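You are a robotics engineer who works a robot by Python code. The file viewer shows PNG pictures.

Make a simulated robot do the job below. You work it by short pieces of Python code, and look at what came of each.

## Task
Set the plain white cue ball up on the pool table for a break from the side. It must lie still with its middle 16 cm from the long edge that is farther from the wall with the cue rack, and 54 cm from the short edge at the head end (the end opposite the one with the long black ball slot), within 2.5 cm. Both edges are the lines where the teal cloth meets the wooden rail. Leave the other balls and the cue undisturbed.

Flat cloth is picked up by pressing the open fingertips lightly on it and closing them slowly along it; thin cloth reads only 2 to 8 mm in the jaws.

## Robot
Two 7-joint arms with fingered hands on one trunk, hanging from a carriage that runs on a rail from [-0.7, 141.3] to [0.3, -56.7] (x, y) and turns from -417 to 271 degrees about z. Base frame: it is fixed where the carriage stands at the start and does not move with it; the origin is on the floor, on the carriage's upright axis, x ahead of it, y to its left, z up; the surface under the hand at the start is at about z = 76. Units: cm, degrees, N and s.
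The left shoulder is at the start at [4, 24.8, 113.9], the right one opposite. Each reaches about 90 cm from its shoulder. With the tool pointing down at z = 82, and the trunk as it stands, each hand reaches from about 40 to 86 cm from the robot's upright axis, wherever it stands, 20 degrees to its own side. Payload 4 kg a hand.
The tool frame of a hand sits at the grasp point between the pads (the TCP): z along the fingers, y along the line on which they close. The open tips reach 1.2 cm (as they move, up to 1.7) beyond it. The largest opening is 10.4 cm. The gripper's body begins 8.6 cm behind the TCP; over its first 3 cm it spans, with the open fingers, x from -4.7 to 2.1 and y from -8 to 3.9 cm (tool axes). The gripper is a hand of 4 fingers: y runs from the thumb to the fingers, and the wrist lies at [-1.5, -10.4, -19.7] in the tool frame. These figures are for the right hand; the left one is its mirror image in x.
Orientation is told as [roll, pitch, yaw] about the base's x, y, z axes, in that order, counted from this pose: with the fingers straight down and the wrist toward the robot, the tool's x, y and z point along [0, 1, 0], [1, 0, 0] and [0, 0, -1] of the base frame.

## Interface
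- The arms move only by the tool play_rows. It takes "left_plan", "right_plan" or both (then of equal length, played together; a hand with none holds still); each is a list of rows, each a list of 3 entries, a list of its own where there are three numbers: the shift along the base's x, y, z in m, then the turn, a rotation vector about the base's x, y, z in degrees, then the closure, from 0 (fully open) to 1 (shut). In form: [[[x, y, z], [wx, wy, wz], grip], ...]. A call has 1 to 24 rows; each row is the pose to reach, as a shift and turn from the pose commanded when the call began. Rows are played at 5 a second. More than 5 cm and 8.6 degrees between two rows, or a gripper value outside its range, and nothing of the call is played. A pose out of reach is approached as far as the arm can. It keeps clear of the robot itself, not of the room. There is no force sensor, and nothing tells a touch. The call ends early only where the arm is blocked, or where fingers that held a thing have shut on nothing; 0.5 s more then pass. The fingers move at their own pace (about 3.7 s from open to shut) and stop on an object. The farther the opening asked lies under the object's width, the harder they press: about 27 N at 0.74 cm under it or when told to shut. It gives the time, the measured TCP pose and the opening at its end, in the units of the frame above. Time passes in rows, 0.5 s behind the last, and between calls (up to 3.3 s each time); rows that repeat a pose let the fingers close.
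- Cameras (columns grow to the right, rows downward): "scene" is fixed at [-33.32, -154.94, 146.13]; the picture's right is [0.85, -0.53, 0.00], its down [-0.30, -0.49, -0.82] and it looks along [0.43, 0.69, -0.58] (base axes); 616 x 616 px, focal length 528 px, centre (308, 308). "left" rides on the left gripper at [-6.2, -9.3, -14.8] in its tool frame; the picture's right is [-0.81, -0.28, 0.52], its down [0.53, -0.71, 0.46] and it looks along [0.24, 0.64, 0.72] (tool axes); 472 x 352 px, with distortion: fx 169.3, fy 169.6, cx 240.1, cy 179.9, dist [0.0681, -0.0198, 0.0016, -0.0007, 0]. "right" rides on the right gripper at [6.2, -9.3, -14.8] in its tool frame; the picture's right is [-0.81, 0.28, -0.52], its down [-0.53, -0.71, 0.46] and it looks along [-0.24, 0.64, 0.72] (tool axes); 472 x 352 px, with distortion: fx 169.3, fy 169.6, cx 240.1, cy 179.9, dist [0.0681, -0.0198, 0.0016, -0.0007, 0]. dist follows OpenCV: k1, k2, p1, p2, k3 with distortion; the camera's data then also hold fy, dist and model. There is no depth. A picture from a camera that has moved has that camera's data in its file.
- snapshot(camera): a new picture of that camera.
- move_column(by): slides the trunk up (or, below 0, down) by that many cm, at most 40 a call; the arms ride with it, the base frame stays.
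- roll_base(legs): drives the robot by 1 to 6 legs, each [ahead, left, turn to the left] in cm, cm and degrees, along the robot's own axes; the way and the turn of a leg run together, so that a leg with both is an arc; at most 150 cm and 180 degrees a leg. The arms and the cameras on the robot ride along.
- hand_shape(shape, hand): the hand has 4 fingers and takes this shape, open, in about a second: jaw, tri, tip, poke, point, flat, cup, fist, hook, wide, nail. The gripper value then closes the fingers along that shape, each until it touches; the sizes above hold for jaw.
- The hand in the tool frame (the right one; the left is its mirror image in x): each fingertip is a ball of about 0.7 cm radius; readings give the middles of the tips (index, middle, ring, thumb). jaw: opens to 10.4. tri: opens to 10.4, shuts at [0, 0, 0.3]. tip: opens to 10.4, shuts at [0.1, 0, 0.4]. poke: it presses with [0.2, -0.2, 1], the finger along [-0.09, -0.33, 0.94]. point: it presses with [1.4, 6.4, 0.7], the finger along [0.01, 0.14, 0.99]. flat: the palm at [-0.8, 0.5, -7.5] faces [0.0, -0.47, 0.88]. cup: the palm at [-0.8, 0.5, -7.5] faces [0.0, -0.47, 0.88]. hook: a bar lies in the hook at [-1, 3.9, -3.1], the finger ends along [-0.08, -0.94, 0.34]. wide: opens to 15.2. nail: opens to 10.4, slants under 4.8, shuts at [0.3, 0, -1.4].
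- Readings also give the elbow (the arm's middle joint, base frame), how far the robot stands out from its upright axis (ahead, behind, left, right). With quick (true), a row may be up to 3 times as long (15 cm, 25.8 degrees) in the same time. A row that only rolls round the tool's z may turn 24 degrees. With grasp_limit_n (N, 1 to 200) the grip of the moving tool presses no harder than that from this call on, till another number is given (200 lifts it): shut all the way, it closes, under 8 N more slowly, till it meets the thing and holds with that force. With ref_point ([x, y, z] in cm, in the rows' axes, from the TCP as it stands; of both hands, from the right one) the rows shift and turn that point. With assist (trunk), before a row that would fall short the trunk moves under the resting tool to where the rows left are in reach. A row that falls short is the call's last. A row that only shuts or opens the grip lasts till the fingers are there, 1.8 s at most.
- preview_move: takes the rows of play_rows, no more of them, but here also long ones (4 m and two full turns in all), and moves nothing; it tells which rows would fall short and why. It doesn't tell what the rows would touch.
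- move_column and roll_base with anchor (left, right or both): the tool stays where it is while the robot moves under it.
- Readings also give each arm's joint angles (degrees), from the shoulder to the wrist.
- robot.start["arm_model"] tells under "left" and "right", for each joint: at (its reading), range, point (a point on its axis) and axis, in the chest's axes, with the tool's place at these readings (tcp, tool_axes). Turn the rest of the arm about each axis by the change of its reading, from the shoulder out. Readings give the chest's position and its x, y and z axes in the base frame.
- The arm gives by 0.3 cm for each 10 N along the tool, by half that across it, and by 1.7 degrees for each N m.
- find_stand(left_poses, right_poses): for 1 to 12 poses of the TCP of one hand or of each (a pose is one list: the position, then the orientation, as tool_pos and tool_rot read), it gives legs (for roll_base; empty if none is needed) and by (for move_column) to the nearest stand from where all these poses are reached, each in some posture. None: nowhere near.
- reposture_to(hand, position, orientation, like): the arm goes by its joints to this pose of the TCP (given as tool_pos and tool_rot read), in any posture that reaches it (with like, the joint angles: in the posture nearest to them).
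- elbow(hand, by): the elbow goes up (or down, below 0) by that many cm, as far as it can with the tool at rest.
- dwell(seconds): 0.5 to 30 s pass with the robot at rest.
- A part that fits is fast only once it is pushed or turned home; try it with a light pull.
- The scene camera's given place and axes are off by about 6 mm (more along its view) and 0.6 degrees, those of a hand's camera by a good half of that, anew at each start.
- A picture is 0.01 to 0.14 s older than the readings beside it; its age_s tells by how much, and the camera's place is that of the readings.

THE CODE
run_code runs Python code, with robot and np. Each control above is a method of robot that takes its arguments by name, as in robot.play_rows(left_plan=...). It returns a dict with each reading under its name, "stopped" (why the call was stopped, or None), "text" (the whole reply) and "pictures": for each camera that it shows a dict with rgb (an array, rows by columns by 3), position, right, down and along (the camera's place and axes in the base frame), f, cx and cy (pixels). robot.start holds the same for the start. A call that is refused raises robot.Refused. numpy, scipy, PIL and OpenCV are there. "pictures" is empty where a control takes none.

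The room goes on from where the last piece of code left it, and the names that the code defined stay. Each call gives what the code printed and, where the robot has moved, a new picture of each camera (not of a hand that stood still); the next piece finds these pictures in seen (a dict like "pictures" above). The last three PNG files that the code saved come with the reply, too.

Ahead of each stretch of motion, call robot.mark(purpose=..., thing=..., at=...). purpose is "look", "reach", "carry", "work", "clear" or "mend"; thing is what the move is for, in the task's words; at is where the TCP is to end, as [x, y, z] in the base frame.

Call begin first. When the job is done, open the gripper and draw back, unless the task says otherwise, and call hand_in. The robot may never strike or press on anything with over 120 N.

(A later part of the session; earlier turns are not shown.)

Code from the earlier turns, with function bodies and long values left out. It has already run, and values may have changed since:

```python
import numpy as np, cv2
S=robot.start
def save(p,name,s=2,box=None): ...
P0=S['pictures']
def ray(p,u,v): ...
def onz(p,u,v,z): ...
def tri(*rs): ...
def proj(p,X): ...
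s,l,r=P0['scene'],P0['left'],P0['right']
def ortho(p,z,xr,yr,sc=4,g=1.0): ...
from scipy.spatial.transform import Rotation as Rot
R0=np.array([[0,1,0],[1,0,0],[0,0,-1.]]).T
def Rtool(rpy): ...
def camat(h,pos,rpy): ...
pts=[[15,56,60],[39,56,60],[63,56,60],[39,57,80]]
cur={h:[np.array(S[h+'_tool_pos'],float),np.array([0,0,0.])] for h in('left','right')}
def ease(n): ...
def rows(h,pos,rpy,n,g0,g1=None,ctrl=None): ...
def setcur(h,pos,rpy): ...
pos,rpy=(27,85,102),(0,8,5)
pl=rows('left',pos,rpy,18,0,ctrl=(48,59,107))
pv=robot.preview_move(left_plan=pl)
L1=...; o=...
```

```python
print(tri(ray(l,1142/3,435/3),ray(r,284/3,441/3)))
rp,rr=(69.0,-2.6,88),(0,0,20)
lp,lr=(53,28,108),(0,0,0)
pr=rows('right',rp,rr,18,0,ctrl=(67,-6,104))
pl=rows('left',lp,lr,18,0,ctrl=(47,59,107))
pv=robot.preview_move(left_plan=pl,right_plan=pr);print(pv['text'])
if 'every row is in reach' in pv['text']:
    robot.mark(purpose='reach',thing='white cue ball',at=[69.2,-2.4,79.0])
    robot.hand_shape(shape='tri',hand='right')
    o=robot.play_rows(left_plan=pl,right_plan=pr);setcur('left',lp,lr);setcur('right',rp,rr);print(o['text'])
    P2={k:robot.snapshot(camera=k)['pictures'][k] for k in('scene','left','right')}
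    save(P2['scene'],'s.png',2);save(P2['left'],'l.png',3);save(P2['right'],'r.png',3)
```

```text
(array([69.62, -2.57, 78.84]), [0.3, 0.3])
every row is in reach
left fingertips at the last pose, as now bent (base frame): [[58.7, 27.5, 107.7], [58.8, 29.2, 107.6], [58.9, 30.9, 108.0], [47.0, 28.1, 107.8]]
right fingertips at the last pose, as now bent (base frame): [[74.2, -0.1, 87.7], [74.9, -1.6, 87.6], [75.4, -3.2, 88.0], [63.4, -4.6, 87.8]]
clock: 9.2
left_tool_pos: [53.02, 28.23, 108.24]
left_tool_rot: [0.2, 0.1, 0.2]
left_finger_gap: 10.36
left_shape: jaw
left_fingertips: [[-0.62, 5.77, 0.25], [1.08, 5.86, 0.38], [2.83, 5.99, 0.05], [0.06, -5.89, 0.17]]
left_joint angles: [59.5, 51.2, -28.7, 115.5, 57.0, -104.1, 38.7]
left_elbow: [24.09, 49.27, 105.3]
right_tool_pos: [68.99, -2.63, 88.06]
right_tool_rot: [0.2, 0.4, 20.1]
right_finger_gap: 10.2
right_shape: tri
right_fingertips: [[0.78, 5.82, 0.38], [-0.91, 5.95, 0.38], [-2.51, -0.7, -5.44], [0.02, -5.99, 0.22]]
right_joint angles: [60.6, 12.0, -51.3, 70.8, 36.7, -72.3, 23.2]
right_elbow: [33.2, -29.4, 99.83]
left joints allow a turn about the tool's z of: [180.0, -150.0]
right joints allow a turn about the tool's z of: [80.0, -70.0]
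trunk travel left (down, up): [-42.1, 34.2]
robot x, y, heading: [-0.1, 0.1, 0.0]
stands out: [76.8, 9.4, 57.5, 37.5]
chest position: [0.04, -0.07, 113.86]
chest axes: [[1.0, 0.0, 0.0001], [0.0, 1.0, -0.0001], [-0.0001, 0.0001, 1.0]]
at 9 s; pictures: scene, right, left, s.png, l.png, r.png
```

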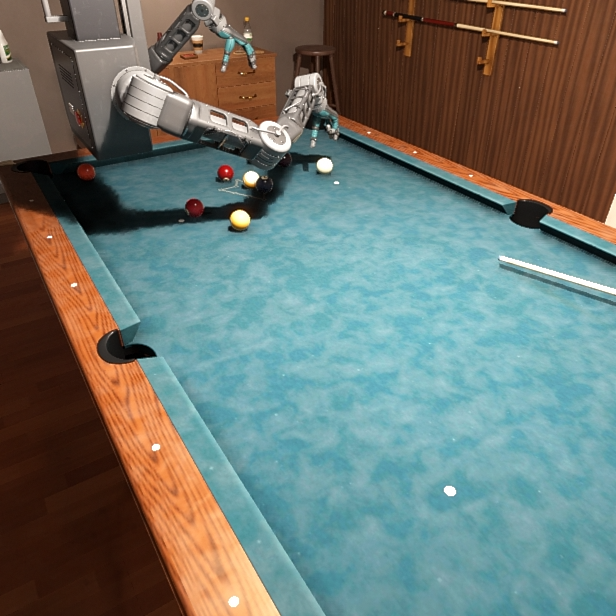

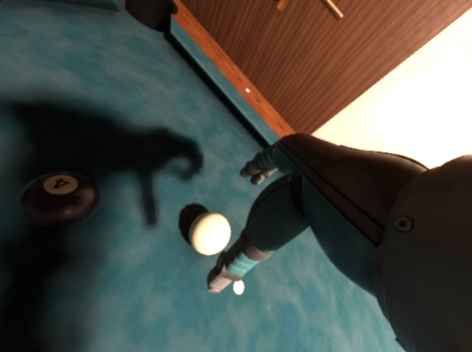

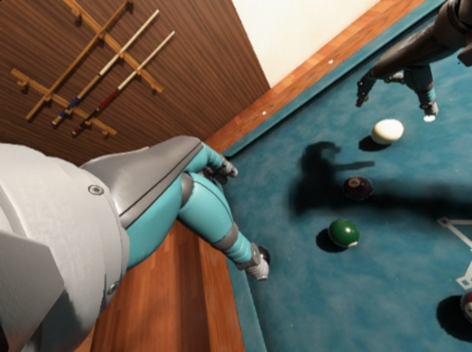

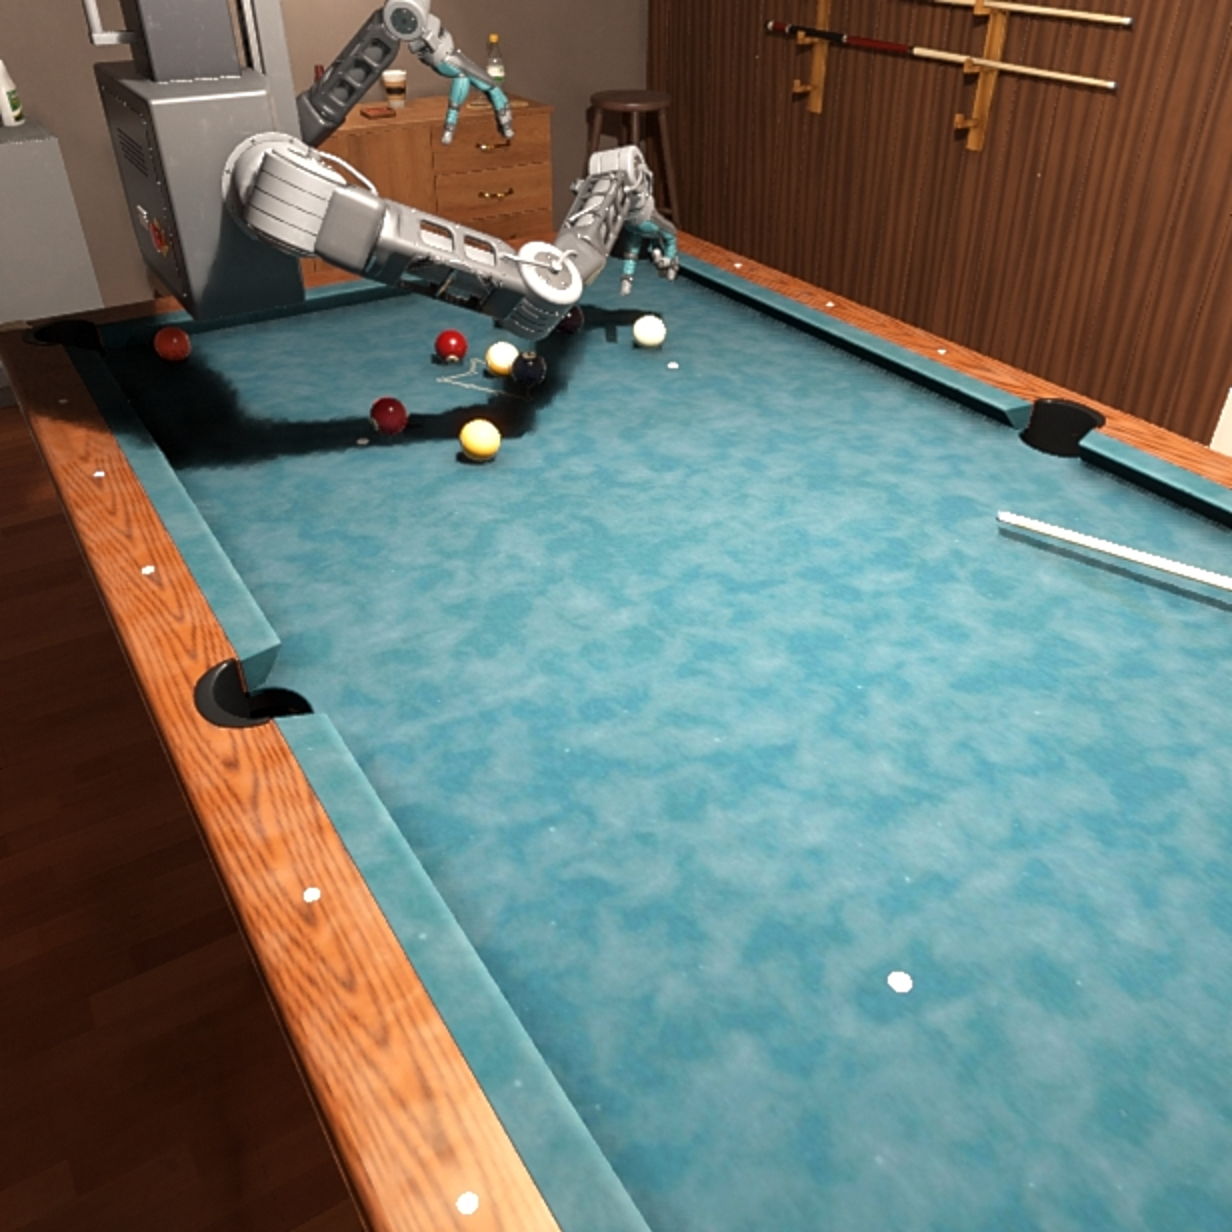

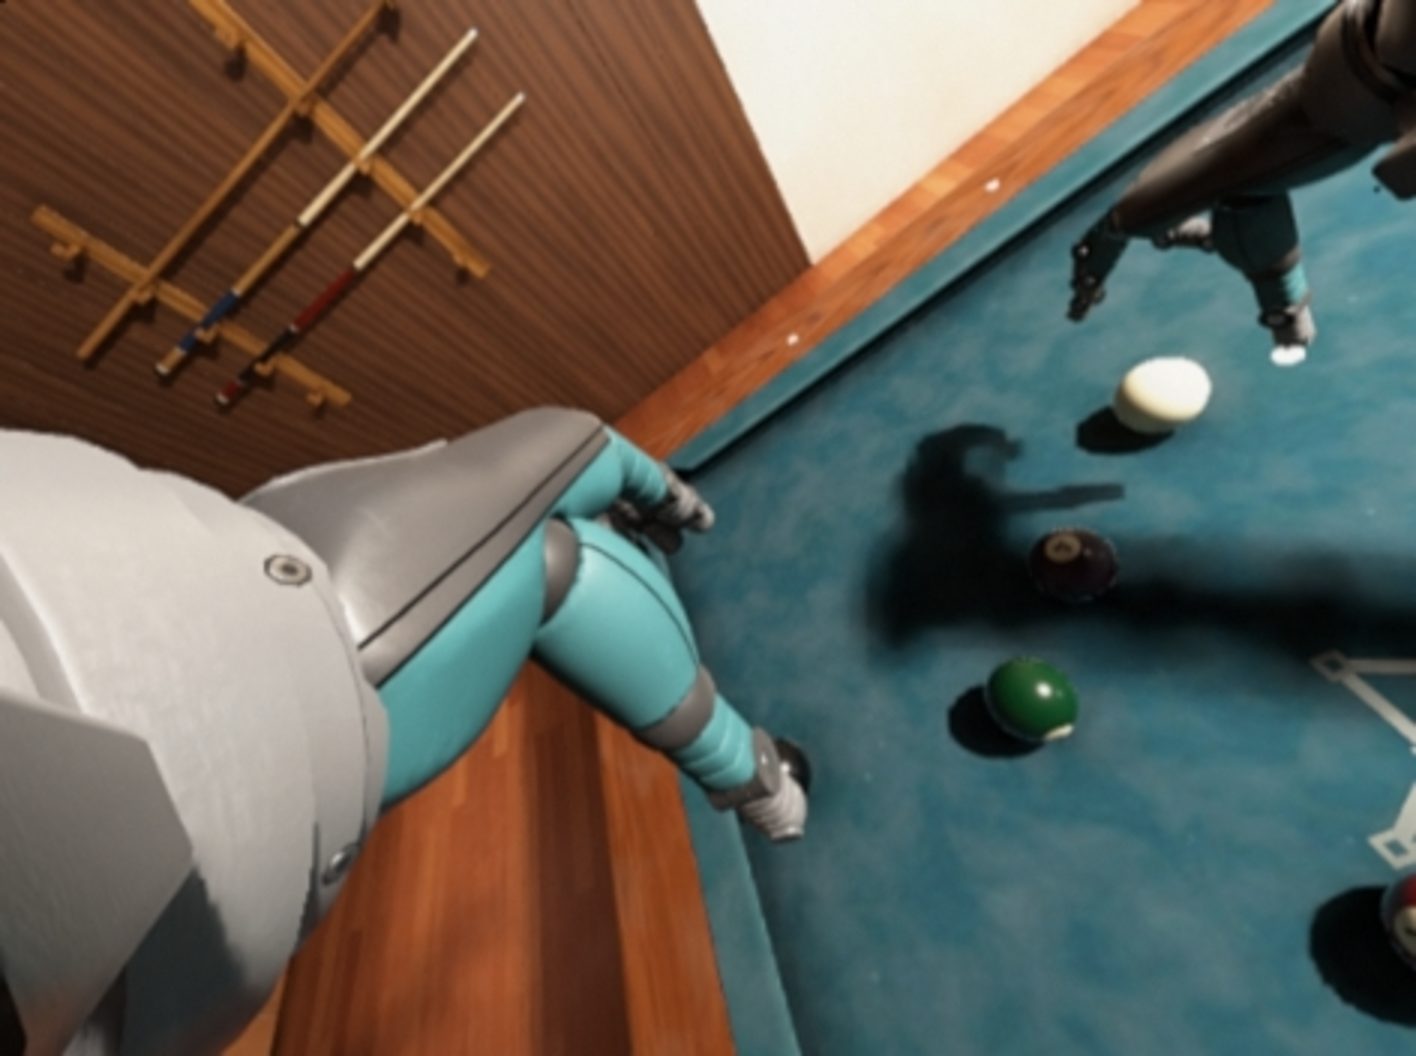

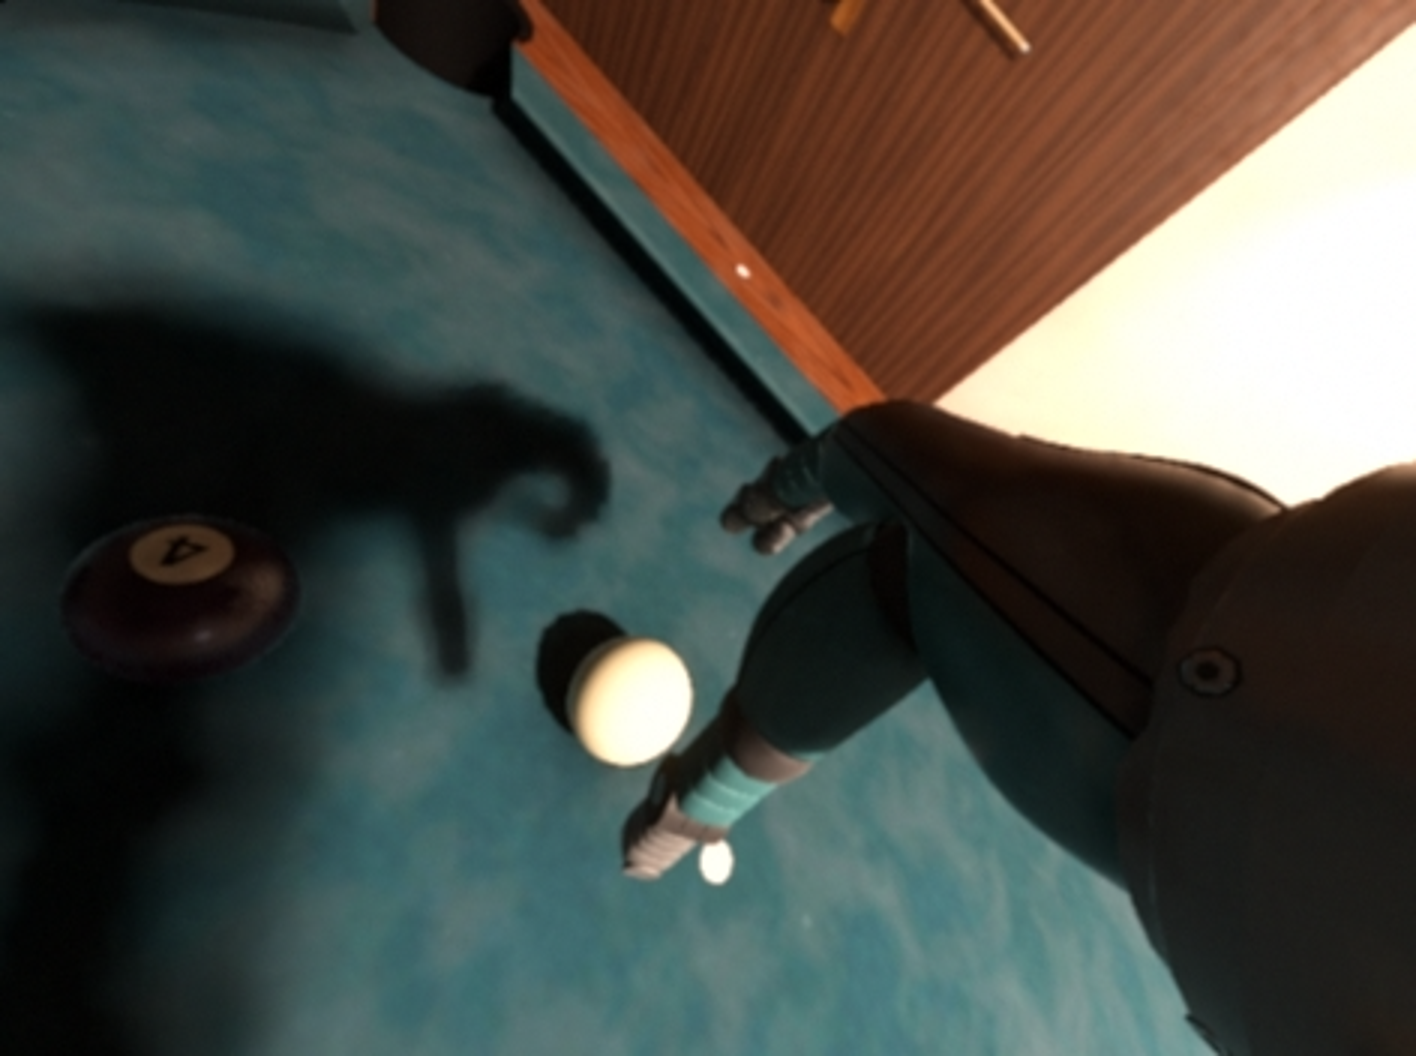

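```python
from scipy.optimize import least_squares
def blob(p,u,v,rad=4):
    im=np.asarray(p['rgb']).astype(float).min(2)
    for _ in range(2):
        x0,y0=int(u),int(v);ys,xs=np.mgrid[y0-rad:y0+rad+1,x0-rad:x0+rad+1]
        w=im[ys,xs];b=np.percentile(w,30);w=np.clip(w-(b+0.3*(w.max()-b)),0,0.45*(w.max()-b))
        u=(w*xs).sum()/w.sum()+.5;v=(w*ys).sum()/w.sum()+.5
    return u,v
obs=[]
def add(cam,p,name,u,v,sc,rad=4):
    u/=sc;v/=sc
    if rad:u,v=blob(p,u,v,rad)
    obs.append((cam,p,name,u,v))
l2,r2=P2['left'],P2['right']
for n,u,v,rd in [('ball',649.5,331.5,0),('sp2',673,365.5,4),('d1',738,265.5,3),('d2',830,304,3),('d3',941,351.5,3),('t1',1131,21,0),('t2',1114,85,0)]:add('scene',s,n,u,v,2,rd)
for n,u,v,rd in [('ball',1141,436,0),('sp2',1269,396,8),('d1',778,364,4),('d2',977,213,4),('d3',1233,21,4),('e1',610,751,4),('t1',466,44,0),('t2',515,107,0)]:add('left',l,n,u,v,3,rd)
for n,u,v,rd in [('ball',1161,396,0),('d1',793,339,4),('d2',992,185,4),('t1',475,32,0),('t2',522,96,0)]:add('left',l2,n,u,v,3,rd)
add('left',L1,'e1',1003,140,3,5)
for n,u,v,rd in [('ball',285,442,0),('sp2',393,531,7),('d1',359,139,4),('d2',589,310,4),('d3',765,440,3)]:add('right',r,n,u,v,3,rd)
for n,u,v,rd in [('ball',630.5,701,0),('sp2',716,862,0),('d1',743,270,4),('t2',1026,53,0)]:add('right',r2,n,u,v,3,rd)
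cams=['scene','left','right']
def corr(p,c):
    M=np.stack([p['right'],p['down'],p['along']],1);M2=M@Rot.from_rotvec(c[:3],degrees=True).as_matrix()
    q=dict(p);q['position']=p['position']+M@c[3:];q['right'],q['down'],q['along']=M2.T
    return q
def BA():
    names=sorted({o[2] for o in obs})
    X0=np.array([tri(*[ray(o[1],o[3],o[4]) for o in obs if o[2]==n])[0] for n in names])
    sig=np.array([[.5]*3+[.5,.5,.9],[.3]*3+[.3]*3,[.3]*3+[.3]*3])
    def f(x):
        C=x[:18].reshape(3,6);X=x[18:].reshape(-1,3)
        return np.concatenate([(proj(corr(p,C[cams.index(c)]),X[names.index(n)])[0]-[u,v])/0.4 for c,p,n,u,v in obs]+[(C/sig).ravel()])
    so=least_squares(f,np.r_[np.zeros(18),X0.ravel()],loss='soft_l1')
    print('res',np.abs(so.fun[:-18]).max()*.4,so.fun[:-18].std()*.4)
    return dict(zip(cams,so.x[:18].reshape(3,6))),dict(zip(names,so.x[18:].reshape(-1,3)))
C,X=BA()
for k,v in {**C,**X}.items():print(k,v.round(2))
rc=corr(r2,C['right'])
a=ray(rc,567.5/3,703/3)[1];b=ray(rc,693/3,698/3)[1]
print('radius',np.sin(np.arccos(a@b)/2)*np.linalg.norm(X['ball']-rc['position']))
tips=np.array(o['right_tool_pos'])+np.array(o['right_fingertips'])@Rtool(o['right_tool_rot']).T
print(proj(r2,tips)*3,proj(rc,tips)*3)
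print(onz(r2,630.5/3,701/3,78.86))
```

```text
res 0.6252599845270765 0.20275405467270954
scene [ 0.1   0.28 -0.02  0.1  -0.25 -0.25]
left [-0.14  0.08 -0.07  0.14  0.06 -0.73]
right [ 0.22 -0.11  0.11 -0.08 -0.02  0.3 ]
ball [69.2  -2.85 79.3 ]
d1 [103.84  16.57  80.6 ]
d2 [104.13 -11.2   80.53]
d3 [104.45 -39.04  80.46]
e1 [67.63 52.99 80.1 ]
sp2 [ 68.44 -11.88  76.21]
t1 [243.28  37.36 115.48]
t2 [242.48  37.08 100.66]
radius 2.902991195253777
[[734.69168436 518.66481212]
 [766.08873918 537.39612201]
 [881.9375289  641.53890213]
 [652.09241829 822.65138306]] [[737.61594403 520.84701437]
 [769.43944073 539.76602866]
 [889.71616398 646.44846425]
 [654.80472781 832.47923349]]
[69.29153877 -3.12141037 78.86      ]
at 9 s; pictures: none, as the robot has not moved
```

```python
rp=(69.25,-2.85,79.2)
robot.mark(purpose='reach',thing='white cue ball',at=list(rp))
pr=rows('right',rp,rr,6,0,0.2)
pr+=[[pr[-1][0],pr[-1][1],g] for g in(0.3,0.45,1.0)]
o=robot.play_rows(right_plan=pr,grasp_limit_n=10);setcur('right',rp,rr);print(o['text'])
def snap():return {k:robot.snapshot(camera=k)['pictures'][k] for k in cams}
P3=snap();o3=o
save(P3['scene'],'s.png',7,(260,90,390,200));save(P3['left'],'l.png',7,(330,50,472,190));save(P3['right'],'r.png',3)
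```

```text
clock: 13.2
left_tool_pos: [53.01, 28.28, 108.21]
left_tool_rot: [0.1, 0.1, 0.2]
left_finger_gap: 10.36
left_shape: jaw
left_fingertips: [[-0.62, 5.77, 0.25], [1.08, 5.86, 0.38], [2.83, 5.99, 0.05], [0.06, -5.89, 0.17]]
left_joint angles: [59.3, 51.3, -28.6, 115.6, 57.0, -103.9, 38.7]
left_elbow: [23.59, 49.36, 105.33]
right_tool_pos: [69.18, -2.45, 79.18]
right_tool_rot: [0.1, 0.2, 19.9]
right_finger_gap: 5.02
right_shape: tri
right_fingertips: [[0.87, 3.13, 0.41], [-0.85, 3.31, 0.46], [-2.53, -0.69, -6.22], [0.08, -3.28, 0.34]]
right_joint angles: [55.3, 10.9, -54.2, 64.6, 33.9, -62.1, 22.8]
right_elbow: [31.33, -28.66, 97.05]
right joints allow a turn about the tool's z of: [80.0, -60.0]
trunk travel left (down, up): [-42.1, 34.2]
robot x, y, heading: [-0.1, 0.1, 0.0]
stands out: [76.1, 9.4, 57.6, 36.8]
chest position: [0.03, -0.06, 113.9]
chest axes: [[1.0, 0.0, 0.0], [0.0, 1.0, 0.0], [0.0, 0.0, 1.0]]
at 13 s; pictures: scene, right, s.png, l.png, r.png
```

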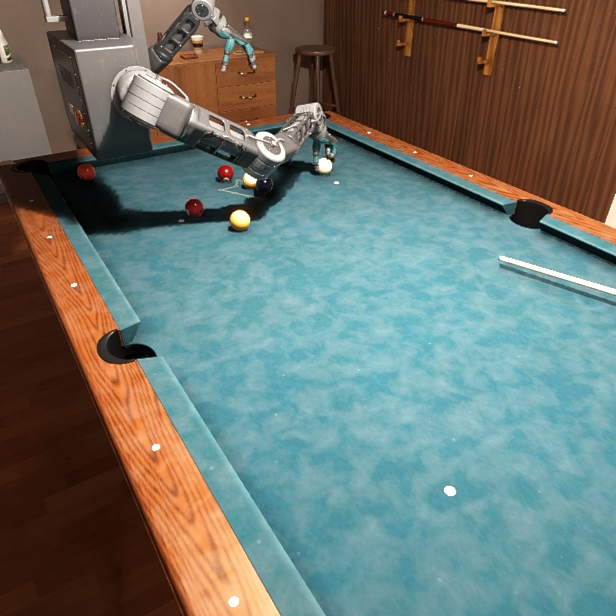

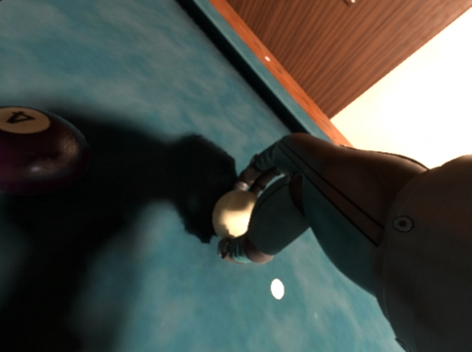

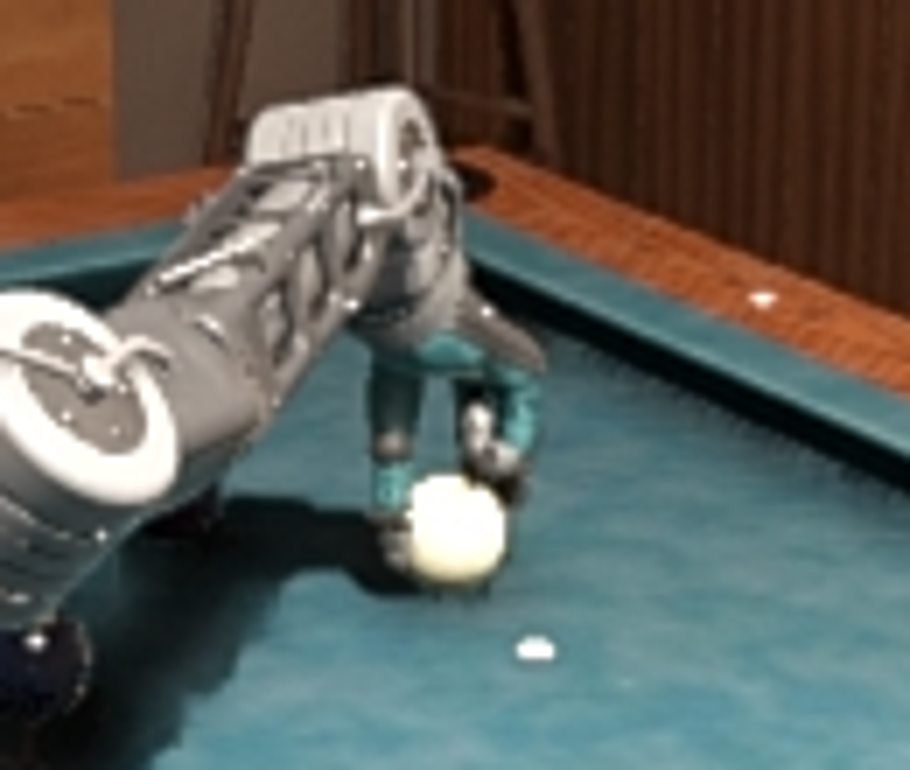

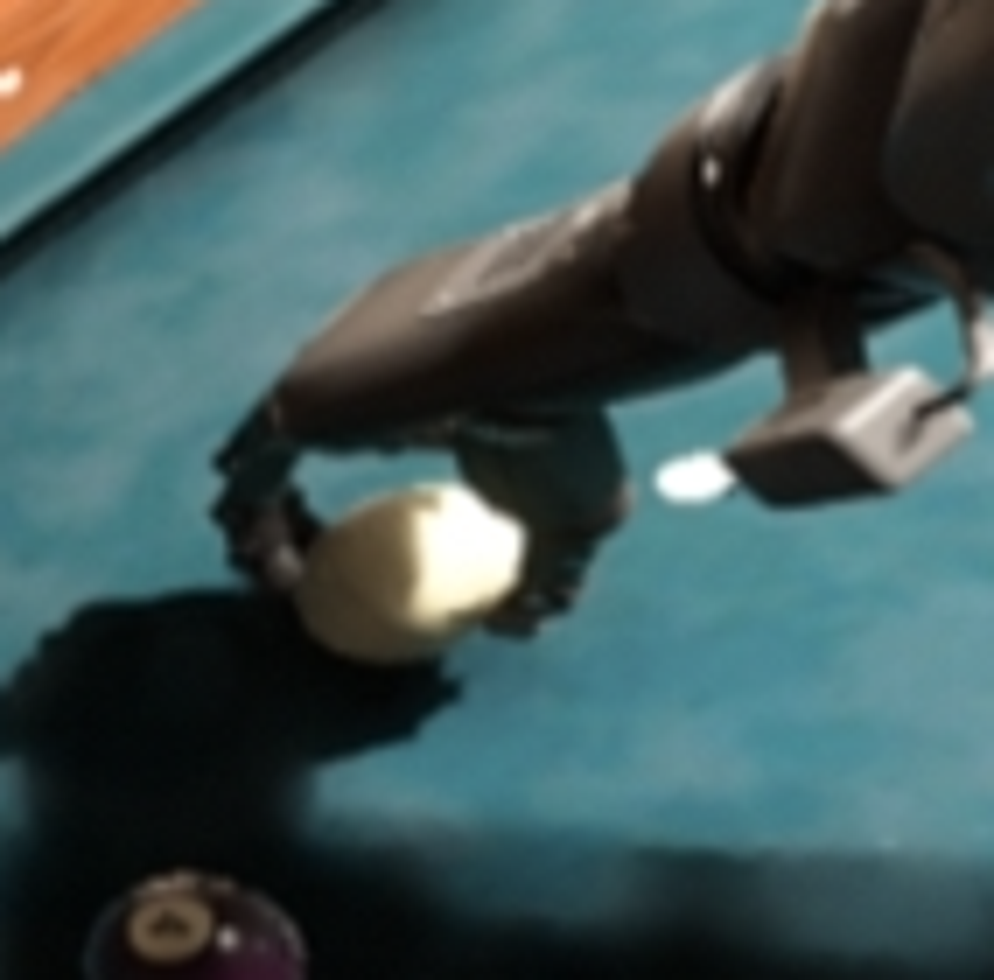

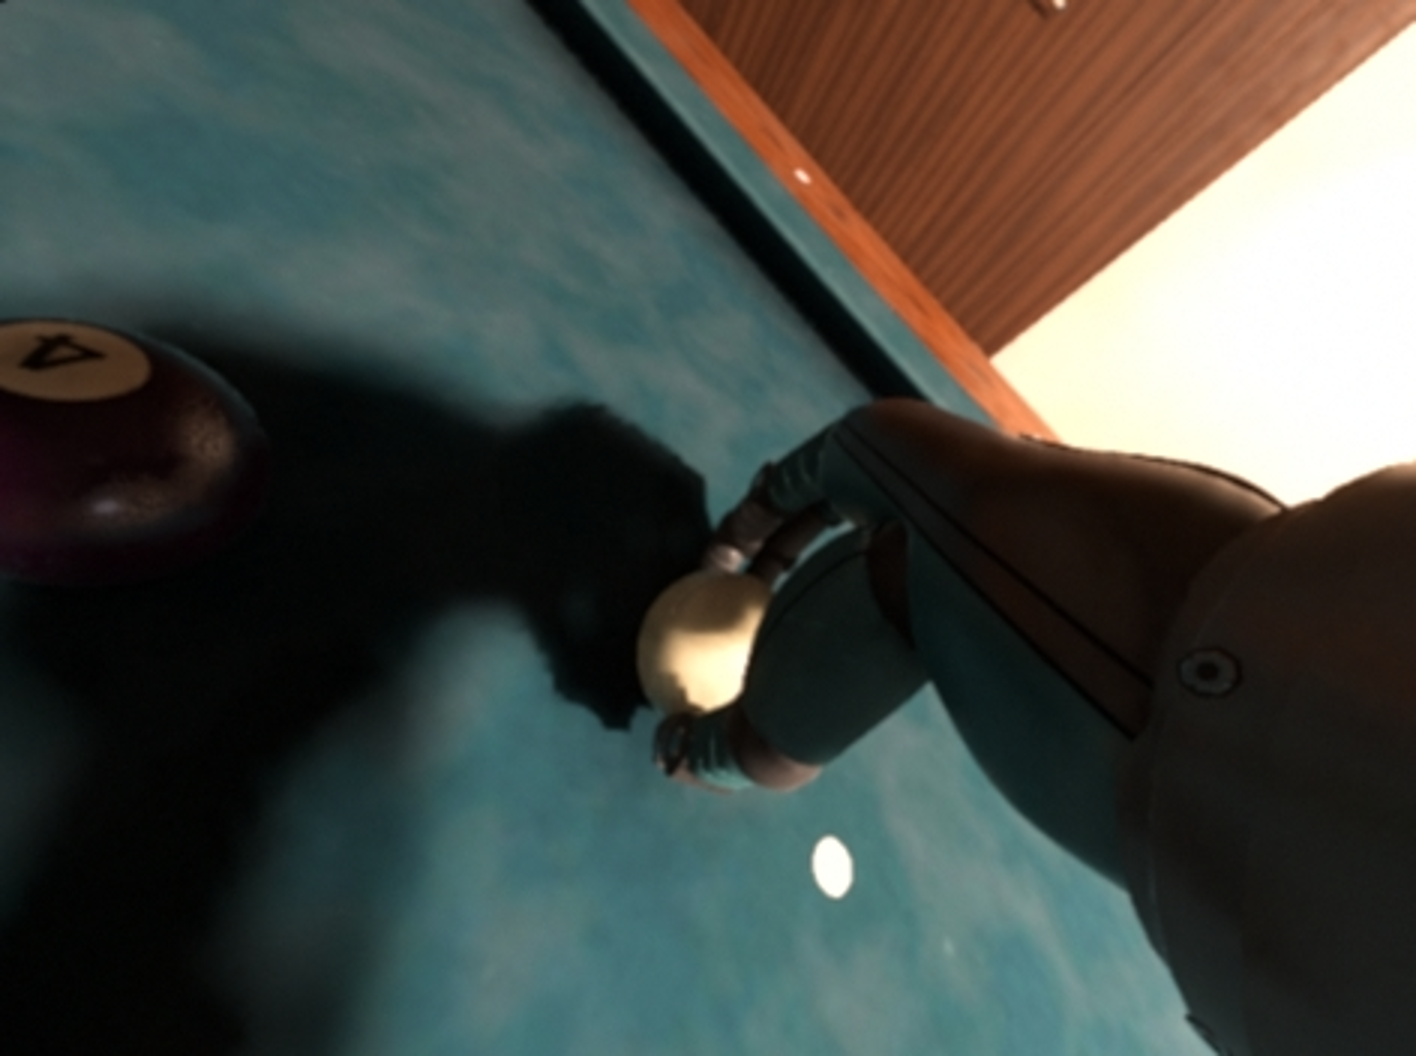

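```python
rp=(70,-6,92)
robot.mark(purpose='carry',thing='white cue ball',at=[-4.2,-129,79.2])
o=robot.play_rows(right_plan=rows('right',rp,rr,6,1,ctrl=(69.25,-2.85,87)));setcur('right',rp,rr);print(o['text'])
P4=snap();save(P4['right'],'r.png',3)
print(robot.find_stand(right_poses=[[-4.2,-129,79.2,0,0,-68],[-4.2,-129,92,0,0,-68]])['text'])
sc=corr(s,C['scene'])
for n,uv in dict(a=(63,401),b=(99,474),c=(148,570),d=(311,894),e=(467,1203),edge1=(272,722),edge2=(560,1230),edge3=(240,657),edge4=(68,352),end1=(105,325),end2=(340,283)).items():
    print(n,onz(sc,uv[0]/2,uv[1]/2,80.4).round(1))
for n,uv in dict(sp1=(363,441),sp2=(673,365.5),sp3=(899,981),cue=(1000,530)).items():
    print(n,onz(sc,uv[0]/2,uv[1]/2,76.2).round(1))
```

```text
clock: 14.2
left_tool_pos: [52.99, 28.28, 108.19]
left_tool_rot: [0.1, 0.1, 0.2]
left_finger_gap: 10.36
left_shape: jaw
left_fingertips: [[-0.62, 5.77, 0.25], [1.08, 5.86, 0.38], [2.83, 5.99, 0.05], [0.06, -5.89, 0.17]]
left_joint angles: [59.3, 51.3, -28.6, 115.6, 57.0, -103.9, 38.7]
left_elbow: [23.59, 49.36, 105.33]
right_tool_pos: [69.36, -3.3, 84.65]
right_tool_rot: [0.1, 0.2, 19.9]
right_finger_gap: 2.33
right_shape: tri
right_fingertips: [[0.92, 1.91, 0.36], [-0.87, 1.91, 0.42], [-2.52, -0.74, -5.46], [0.05, -1.72, 0.26]]
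right_joint angles: [58.4, 12.2, -52.0, 68.7, 35.9, -68.4, 22.3]
right_elbow: [32.15, -29.27, 98.45]
right joints allow a turn about the tool's z of: [80.0, -60.0]
trunk travel left (down, up): [-42.1, 34.2]
robot x, y, heading: [-0.1, 0.1, 0.0]
stands out: [75.4, 9.4, 57.6, 37.6]
chest position: [0.01, -0.06, 113.9]
chest axes: [[1.0, 0.0, -0.0002], [0.0, 1.0, 0.0], [0.0002, 0.0, 1.0]]
stopped in row 3 (right hand): the held thing left the tool; the commanded pose is now the measured one
legs: [[0.24, -45.2, 0.0]]
by: 0.0
a [-24.7  16.7  80.4]
b [-24.6 -11.4  80.4]
c [-24.4 -39.4  80.4]
d [-24.  -95.3  80.4]
e [ -23.8 -123.3   80.4]
edge1 [-20.4 -73.3  80.4]
edge2 [ -19.8 -127.7   80.4]
edge3 [-20.1 -61.5  80.4]
edge4 [-20.6  37.7  80.4]
end1 [-12.9  48.   80.4]
end2 [30.8 48.7 80.4]
sp1 [ 11.7 -11.8  76.2]
sp2 [ 68.4 -11.7  76.2]
sp3 [  12.4 -123.9   76.2]
cue [ 72.9 -80.6  76.2]
at 15 s; pictures: scene, right, r.png
```

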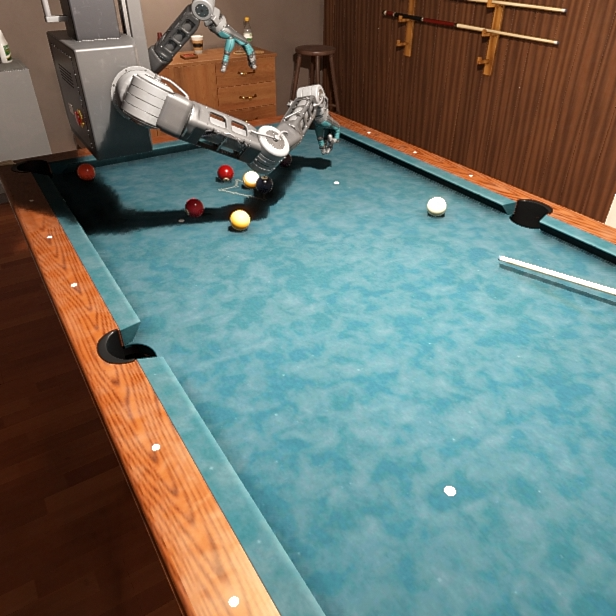

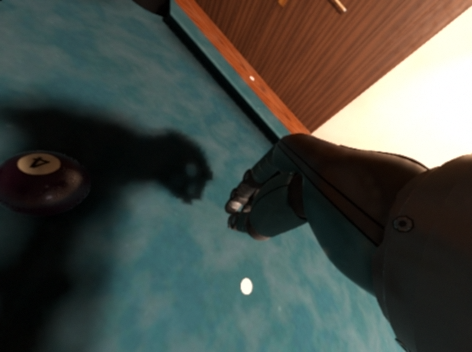

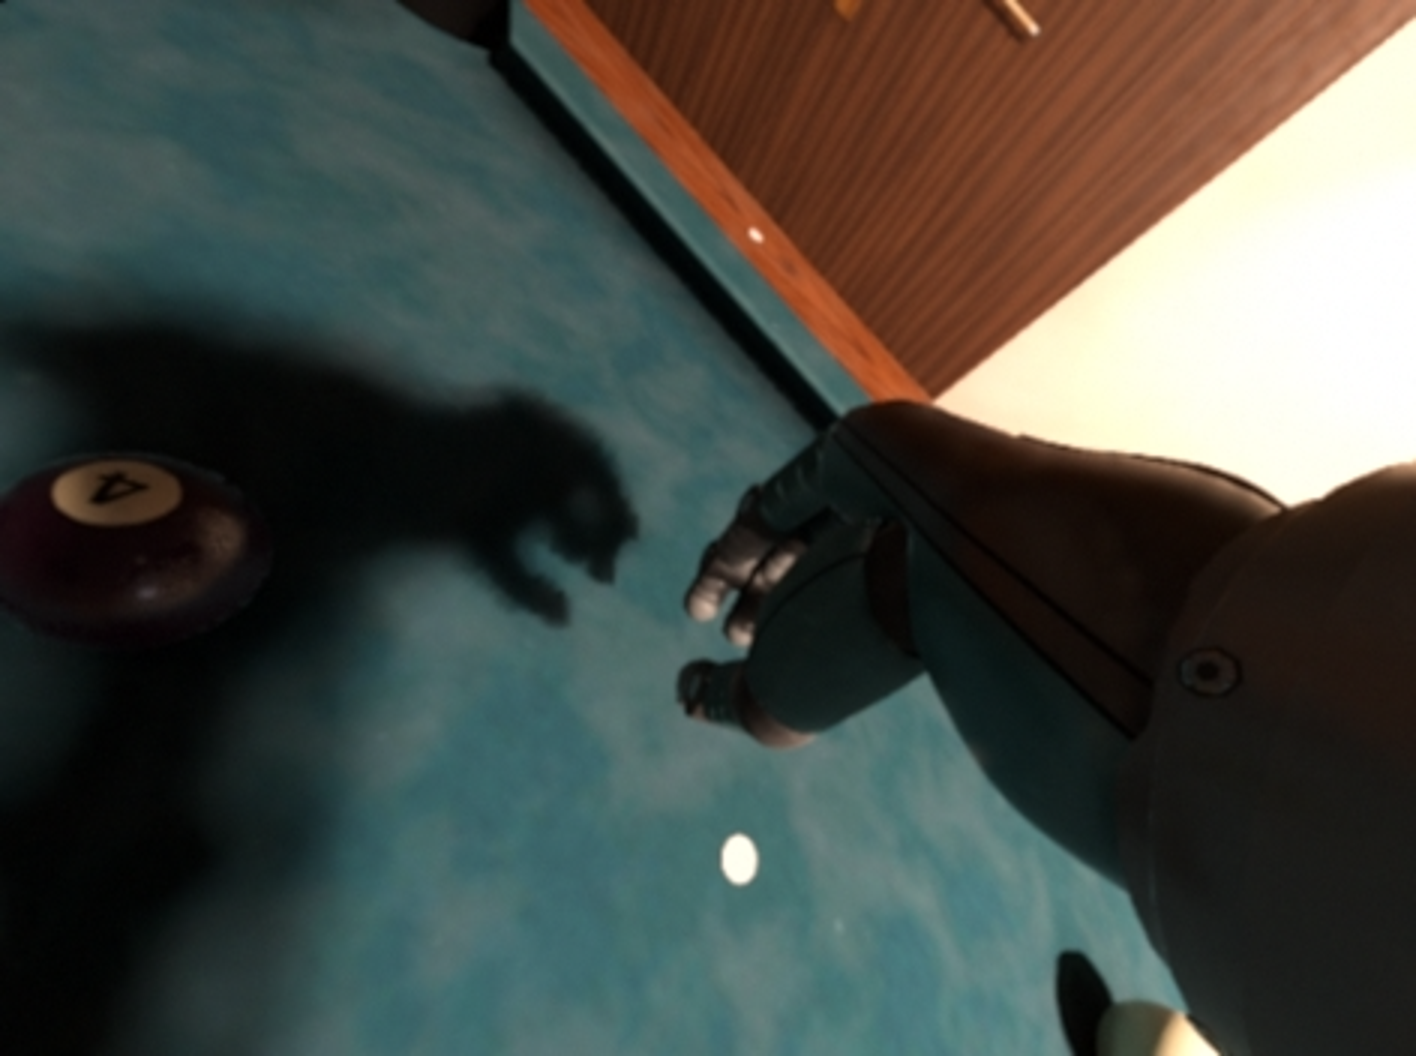

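```python
P5=snap()
for p in (P4['scene'],seen['scene'],P5['scene']):
    im=np.asarray(p['rgb']).astype(int);m=((im[...,0]>200)&(im[...,1]>200)).astype('uint8');m[:160]=0;m[:,:330]=0
    n,lab,st,ce=cv2.connectedComponentsWithStats(m)
    print([(ce[i].round(1),st[i,4],onz(sc,ce[i][0]+.5,ce[i][1]+.5,79.1).round(1)) for i in range(1,n) if 120<st[i,4]<400])
def fitball(p,uvs,R=2.86):
    D=np.array([ray(p,u,v)[1] for u,v in uvs]);n=np.linalg.lstsq(D,np.ones(len(D)),rcond=None)[0]
    ca=1/np.linalg.norm(n);return p['position']+n*ca*R/np.sqrt(1-ca*ca),(p['position'],n*ca)
b1,ra=fitball(corr(P3['right'],C['right']),np.array([(638,655),(650,610),(680,580),(720,570),(765,585),(650,700)])/3)
b2,rb=fitball(corr(P3['left'],C['left']),np.array([(297,595),(330,525),(430,483),(524,545),(460,640),(380,663),(320,640)])/7+[330,50])
bb=tri(ra,rb,ray(sc,260+453/7,90+530/7));print(b1,b2,bb)
print('in tool',Rtool(o3['right_tool_rot']).T@(bb[0]-o3['right_tool_pos']))
print(robot.snapshot(camera='scene')['text'])
a=dict(P3['right']);a['rgb']=255*(a['rgb']/255.)**0.55;save(a,'r.png',8,(190,130,320,280))
a=dict(P5['left']);a['rgb']=255*(a['rgb']/255.)**0.55;save(a,'l.png',8,(330,20,472,160))
save(P5['scene'],'s.png',4,(280,80,580,290))
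```

```text
[(array([382.3, 185.3]), np.int32(209), array([ 75.7, -27.8,  79.1])), (array([611.7, 214.7]), np.int32(202), array([119.5, -81.2,  79.1]))]
[(array([611.7, 214.7]), np.int32(202), array([119.5, -81.2,  79.1])), (array([436.4, 204.5]), np.int32(242), array([ 80.3, -48.5,  79.1]))]
[(array([611.7, 214.7]), np.int32(202), array([119.5, -81.2,  79.1])), (array([492.1, 224.2]), np.int32(286), array([ 84.4, -66.9,  79.1]))]
[69.11746808 -2.76414051 78.81341474] [68.75736647 -2.87656217 79.64884315] (array([68.99, -2.91, 79.33]), [0.29, 0.15, 0.24])
in tool [-0.36760011 -0.33575089 -0.14947073]
taken
at 18 s; pictures: r.png, l.png, s.png
```

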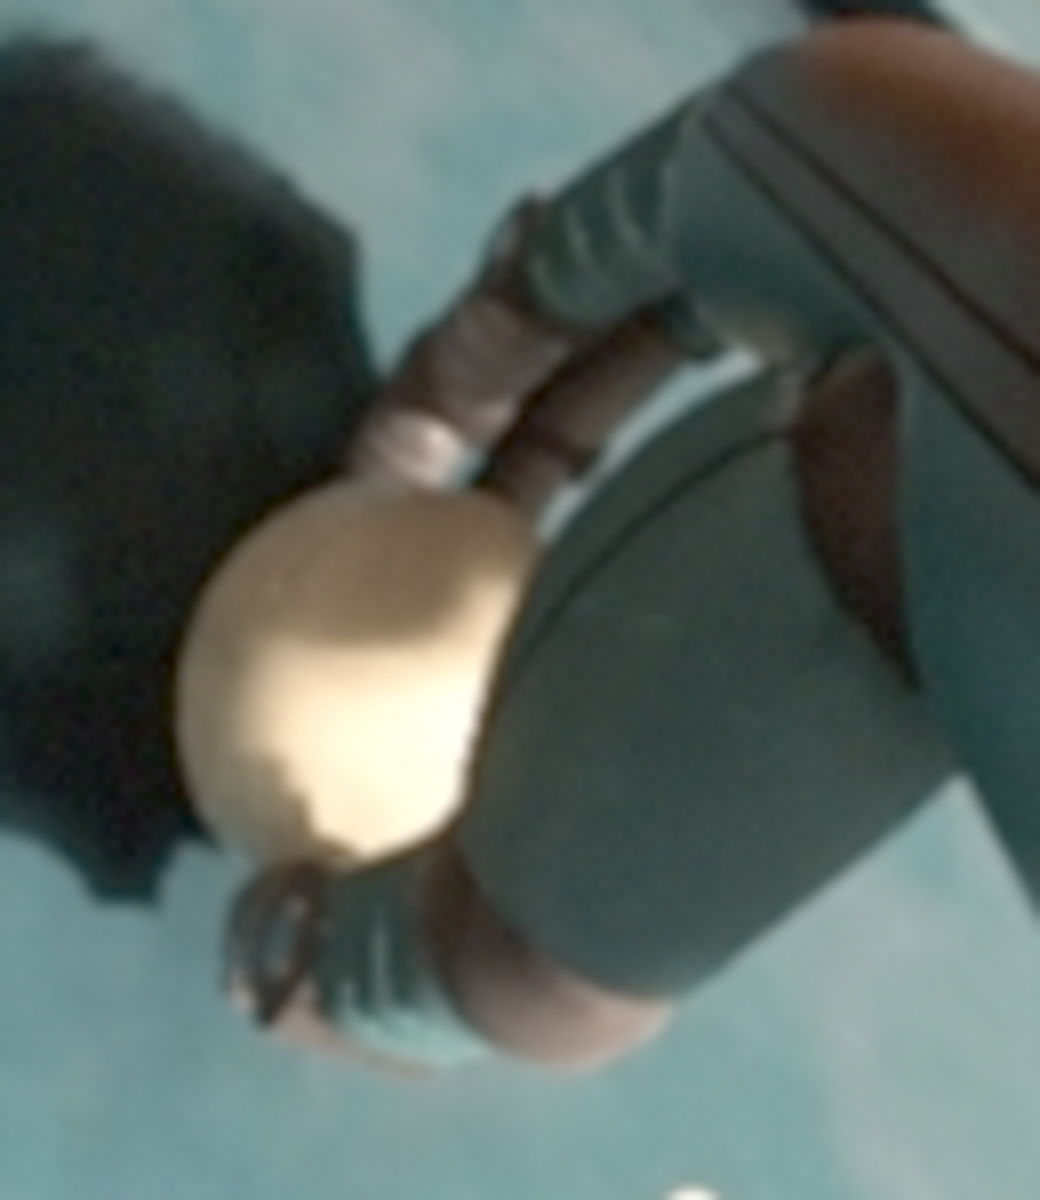

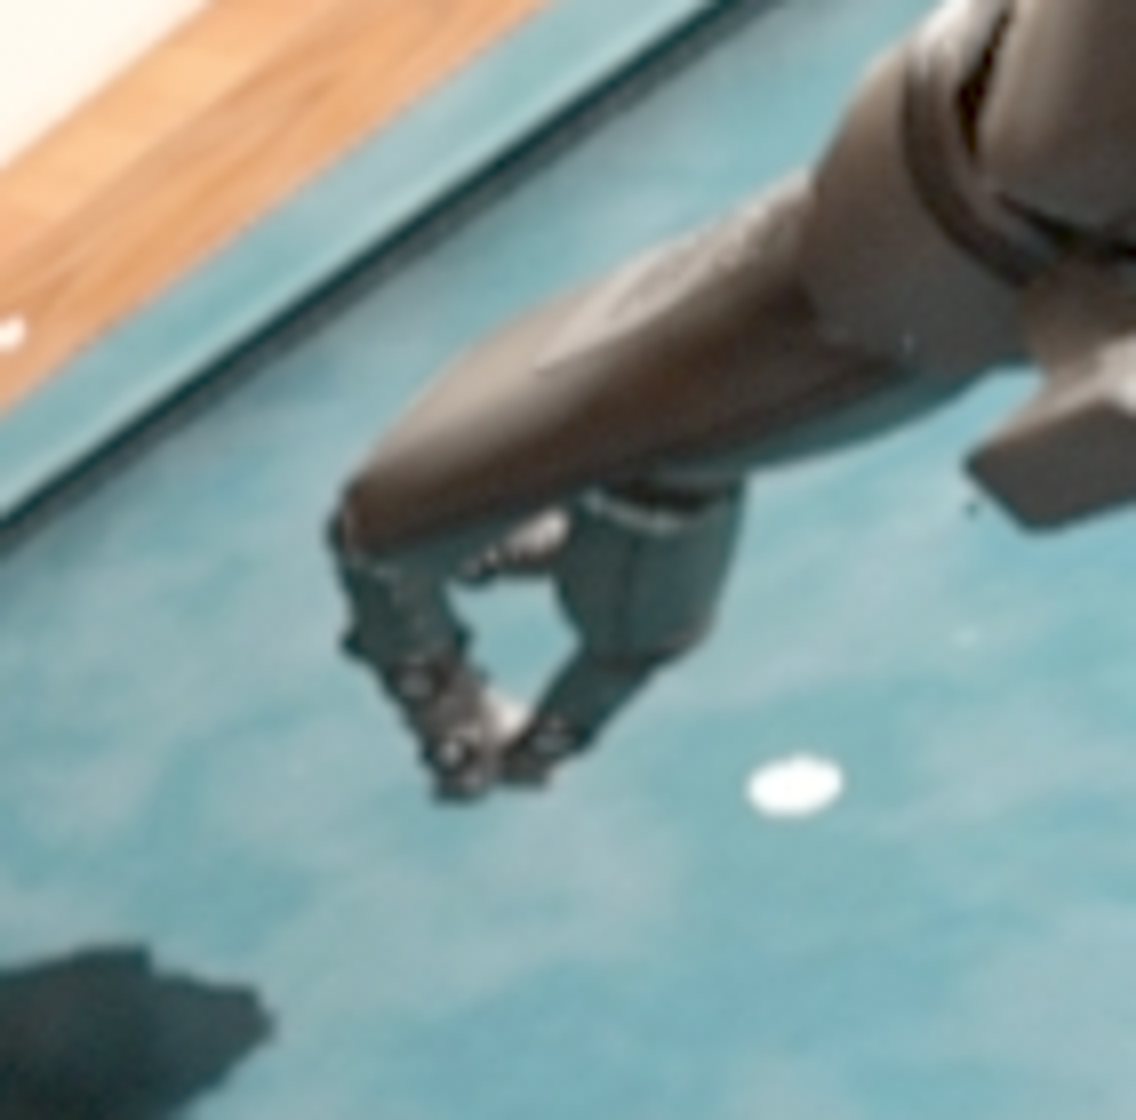

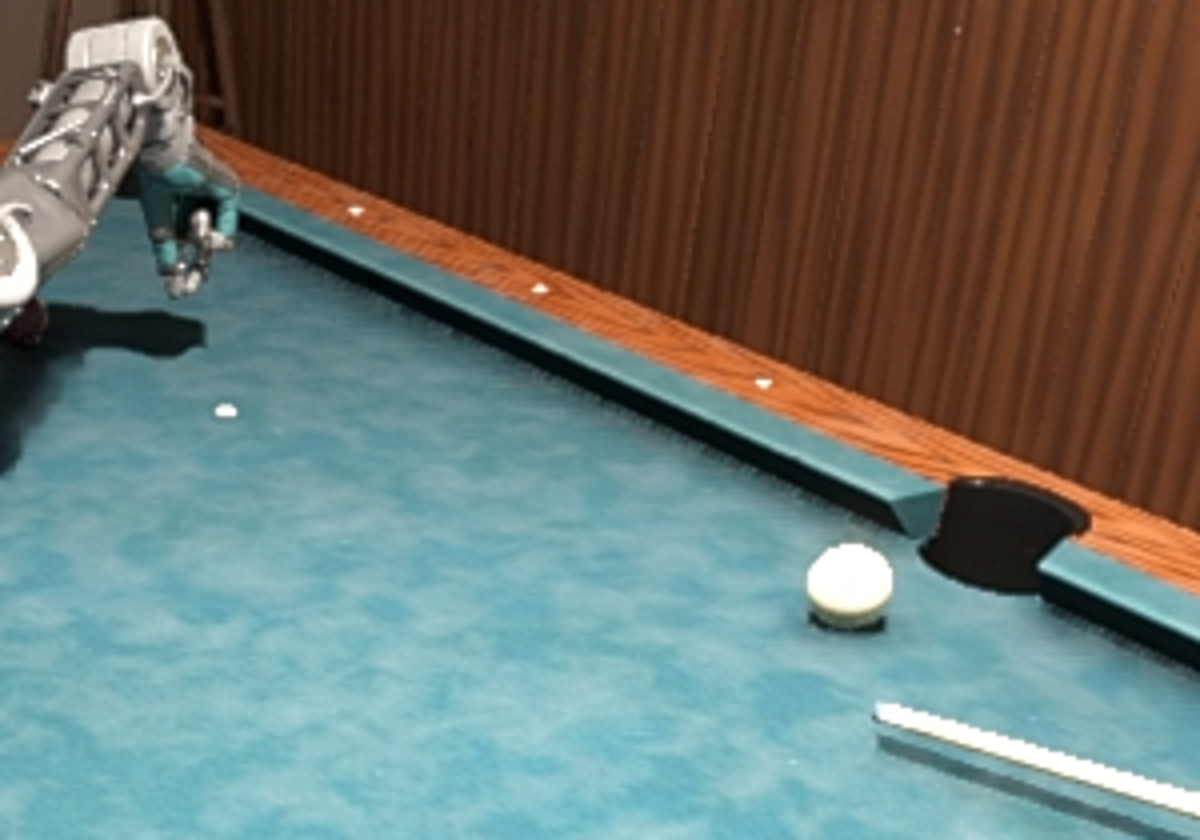

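```python
def sball(p,near):
    im=np.asarray(p['rgb']).astype(int);m=((im[...,0]>110)&(im[...,1]>110)&(im[...,0]>=im[...,2]-8)).astype('uint8')
    n,lab,st,ce=cv2.connectedComponentsWithStats(m);u,v=proj(corr(p,C['scene']),near)[0]
    i=lab[int(v),int(u)];return ce[i]+.5,st[i]
p=robot.snapshot(camera='scene')['pictures']['scene']
uv,st=sball(p,[84.4,-66.9,79.1]);print(uv,st,onz(sc,*uv,79.1),sball(P5['scene'],[84.4,-66.9,79.1]))
print(robot.find_stand(left_poses=[[84.4,-66.9,78,0,0,-15],[84.4,-66.9,92,0,0,-15]])['text'])
print(robot.find_stand(left_poses=[[-3.8,-129,78,0,0,-100],[-3.8,-129,90,0,0,-100]])['text'])
setcur('right',o['right_tool_pos'],o['right_tool_rot'])
def rel(pos,yaw,b,hd):
    d=Rot.from_euler('z',-hd,degrees=True).apply([pos[0]-b[0],pos[1]-b[1],pos[2]]);return d,(0,0,yaw-hd)
for pos,yaw,hd in [((84.4,-66.9,78),-15,-45),((84.4,-66.9,78),-15,-55),((-3.8,-129,78),-100,-100),((-3.8,-129,78),-95,-110)]:
    d,e=rel(pos,yaw,(0.3,-55),hd);print(d.round(1),e,robot.preview_move(left_plan=rows('left',d,e,4,0))['text'])
```

```text
[492.81347962 225.36206897] [482 215  21  20 319] [ 84.15659703 -67.21266819  79.1       ] (array([492.815625, 225.33125 ]), array([482, 215,  21,  20, 320], dtype=int32))
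legs: [[0.3, -56.41, 0.0], [0.0, 0.0, -60.0]]
by: -10.0
legs: None
by: None
[67.9 51.1 78. ] (0, 0, 30) every row is in reach
left fingertips at the last pose, as now bent (base frame): [[73.2, 53.7, 77.8], [72.4, 55.2, 77.7], [71.7, 56.7, 78.1], [62.8, 48.3, 77.9]]
[58.  62.1 78. ] (0, 0, 40) every row is in reach
left fingertips at the last pose, as now bent (base frame): [[62.8, 65.6, 77.8], [61.8, 66.9, 77.7], [60.8, 68.3, 78.1], [53.5, 58.5, 77.9]]
[73.6  8.8 78. ] (0, 0, 0) every row is in reach
left fingertips at the last pose, as now bent (base frame): [[79.4, 8.4, 77.8], [79.5, 10.1, 77.7], [79.6, 11.8, 78.1], [67.7, 9.0, 77.9]]
[70.9 21.5 78. ] (0, 0, 15) every row is in reach
left fingertips at the last pose, as now bent (base frame): [[76.7, 22.6, 77.8], [76.3, 24.3, 77.7], [76.0, 25.9, 78.1], [65.2, 20.1, 77.9]]
at 18 s; pictures: scene
```

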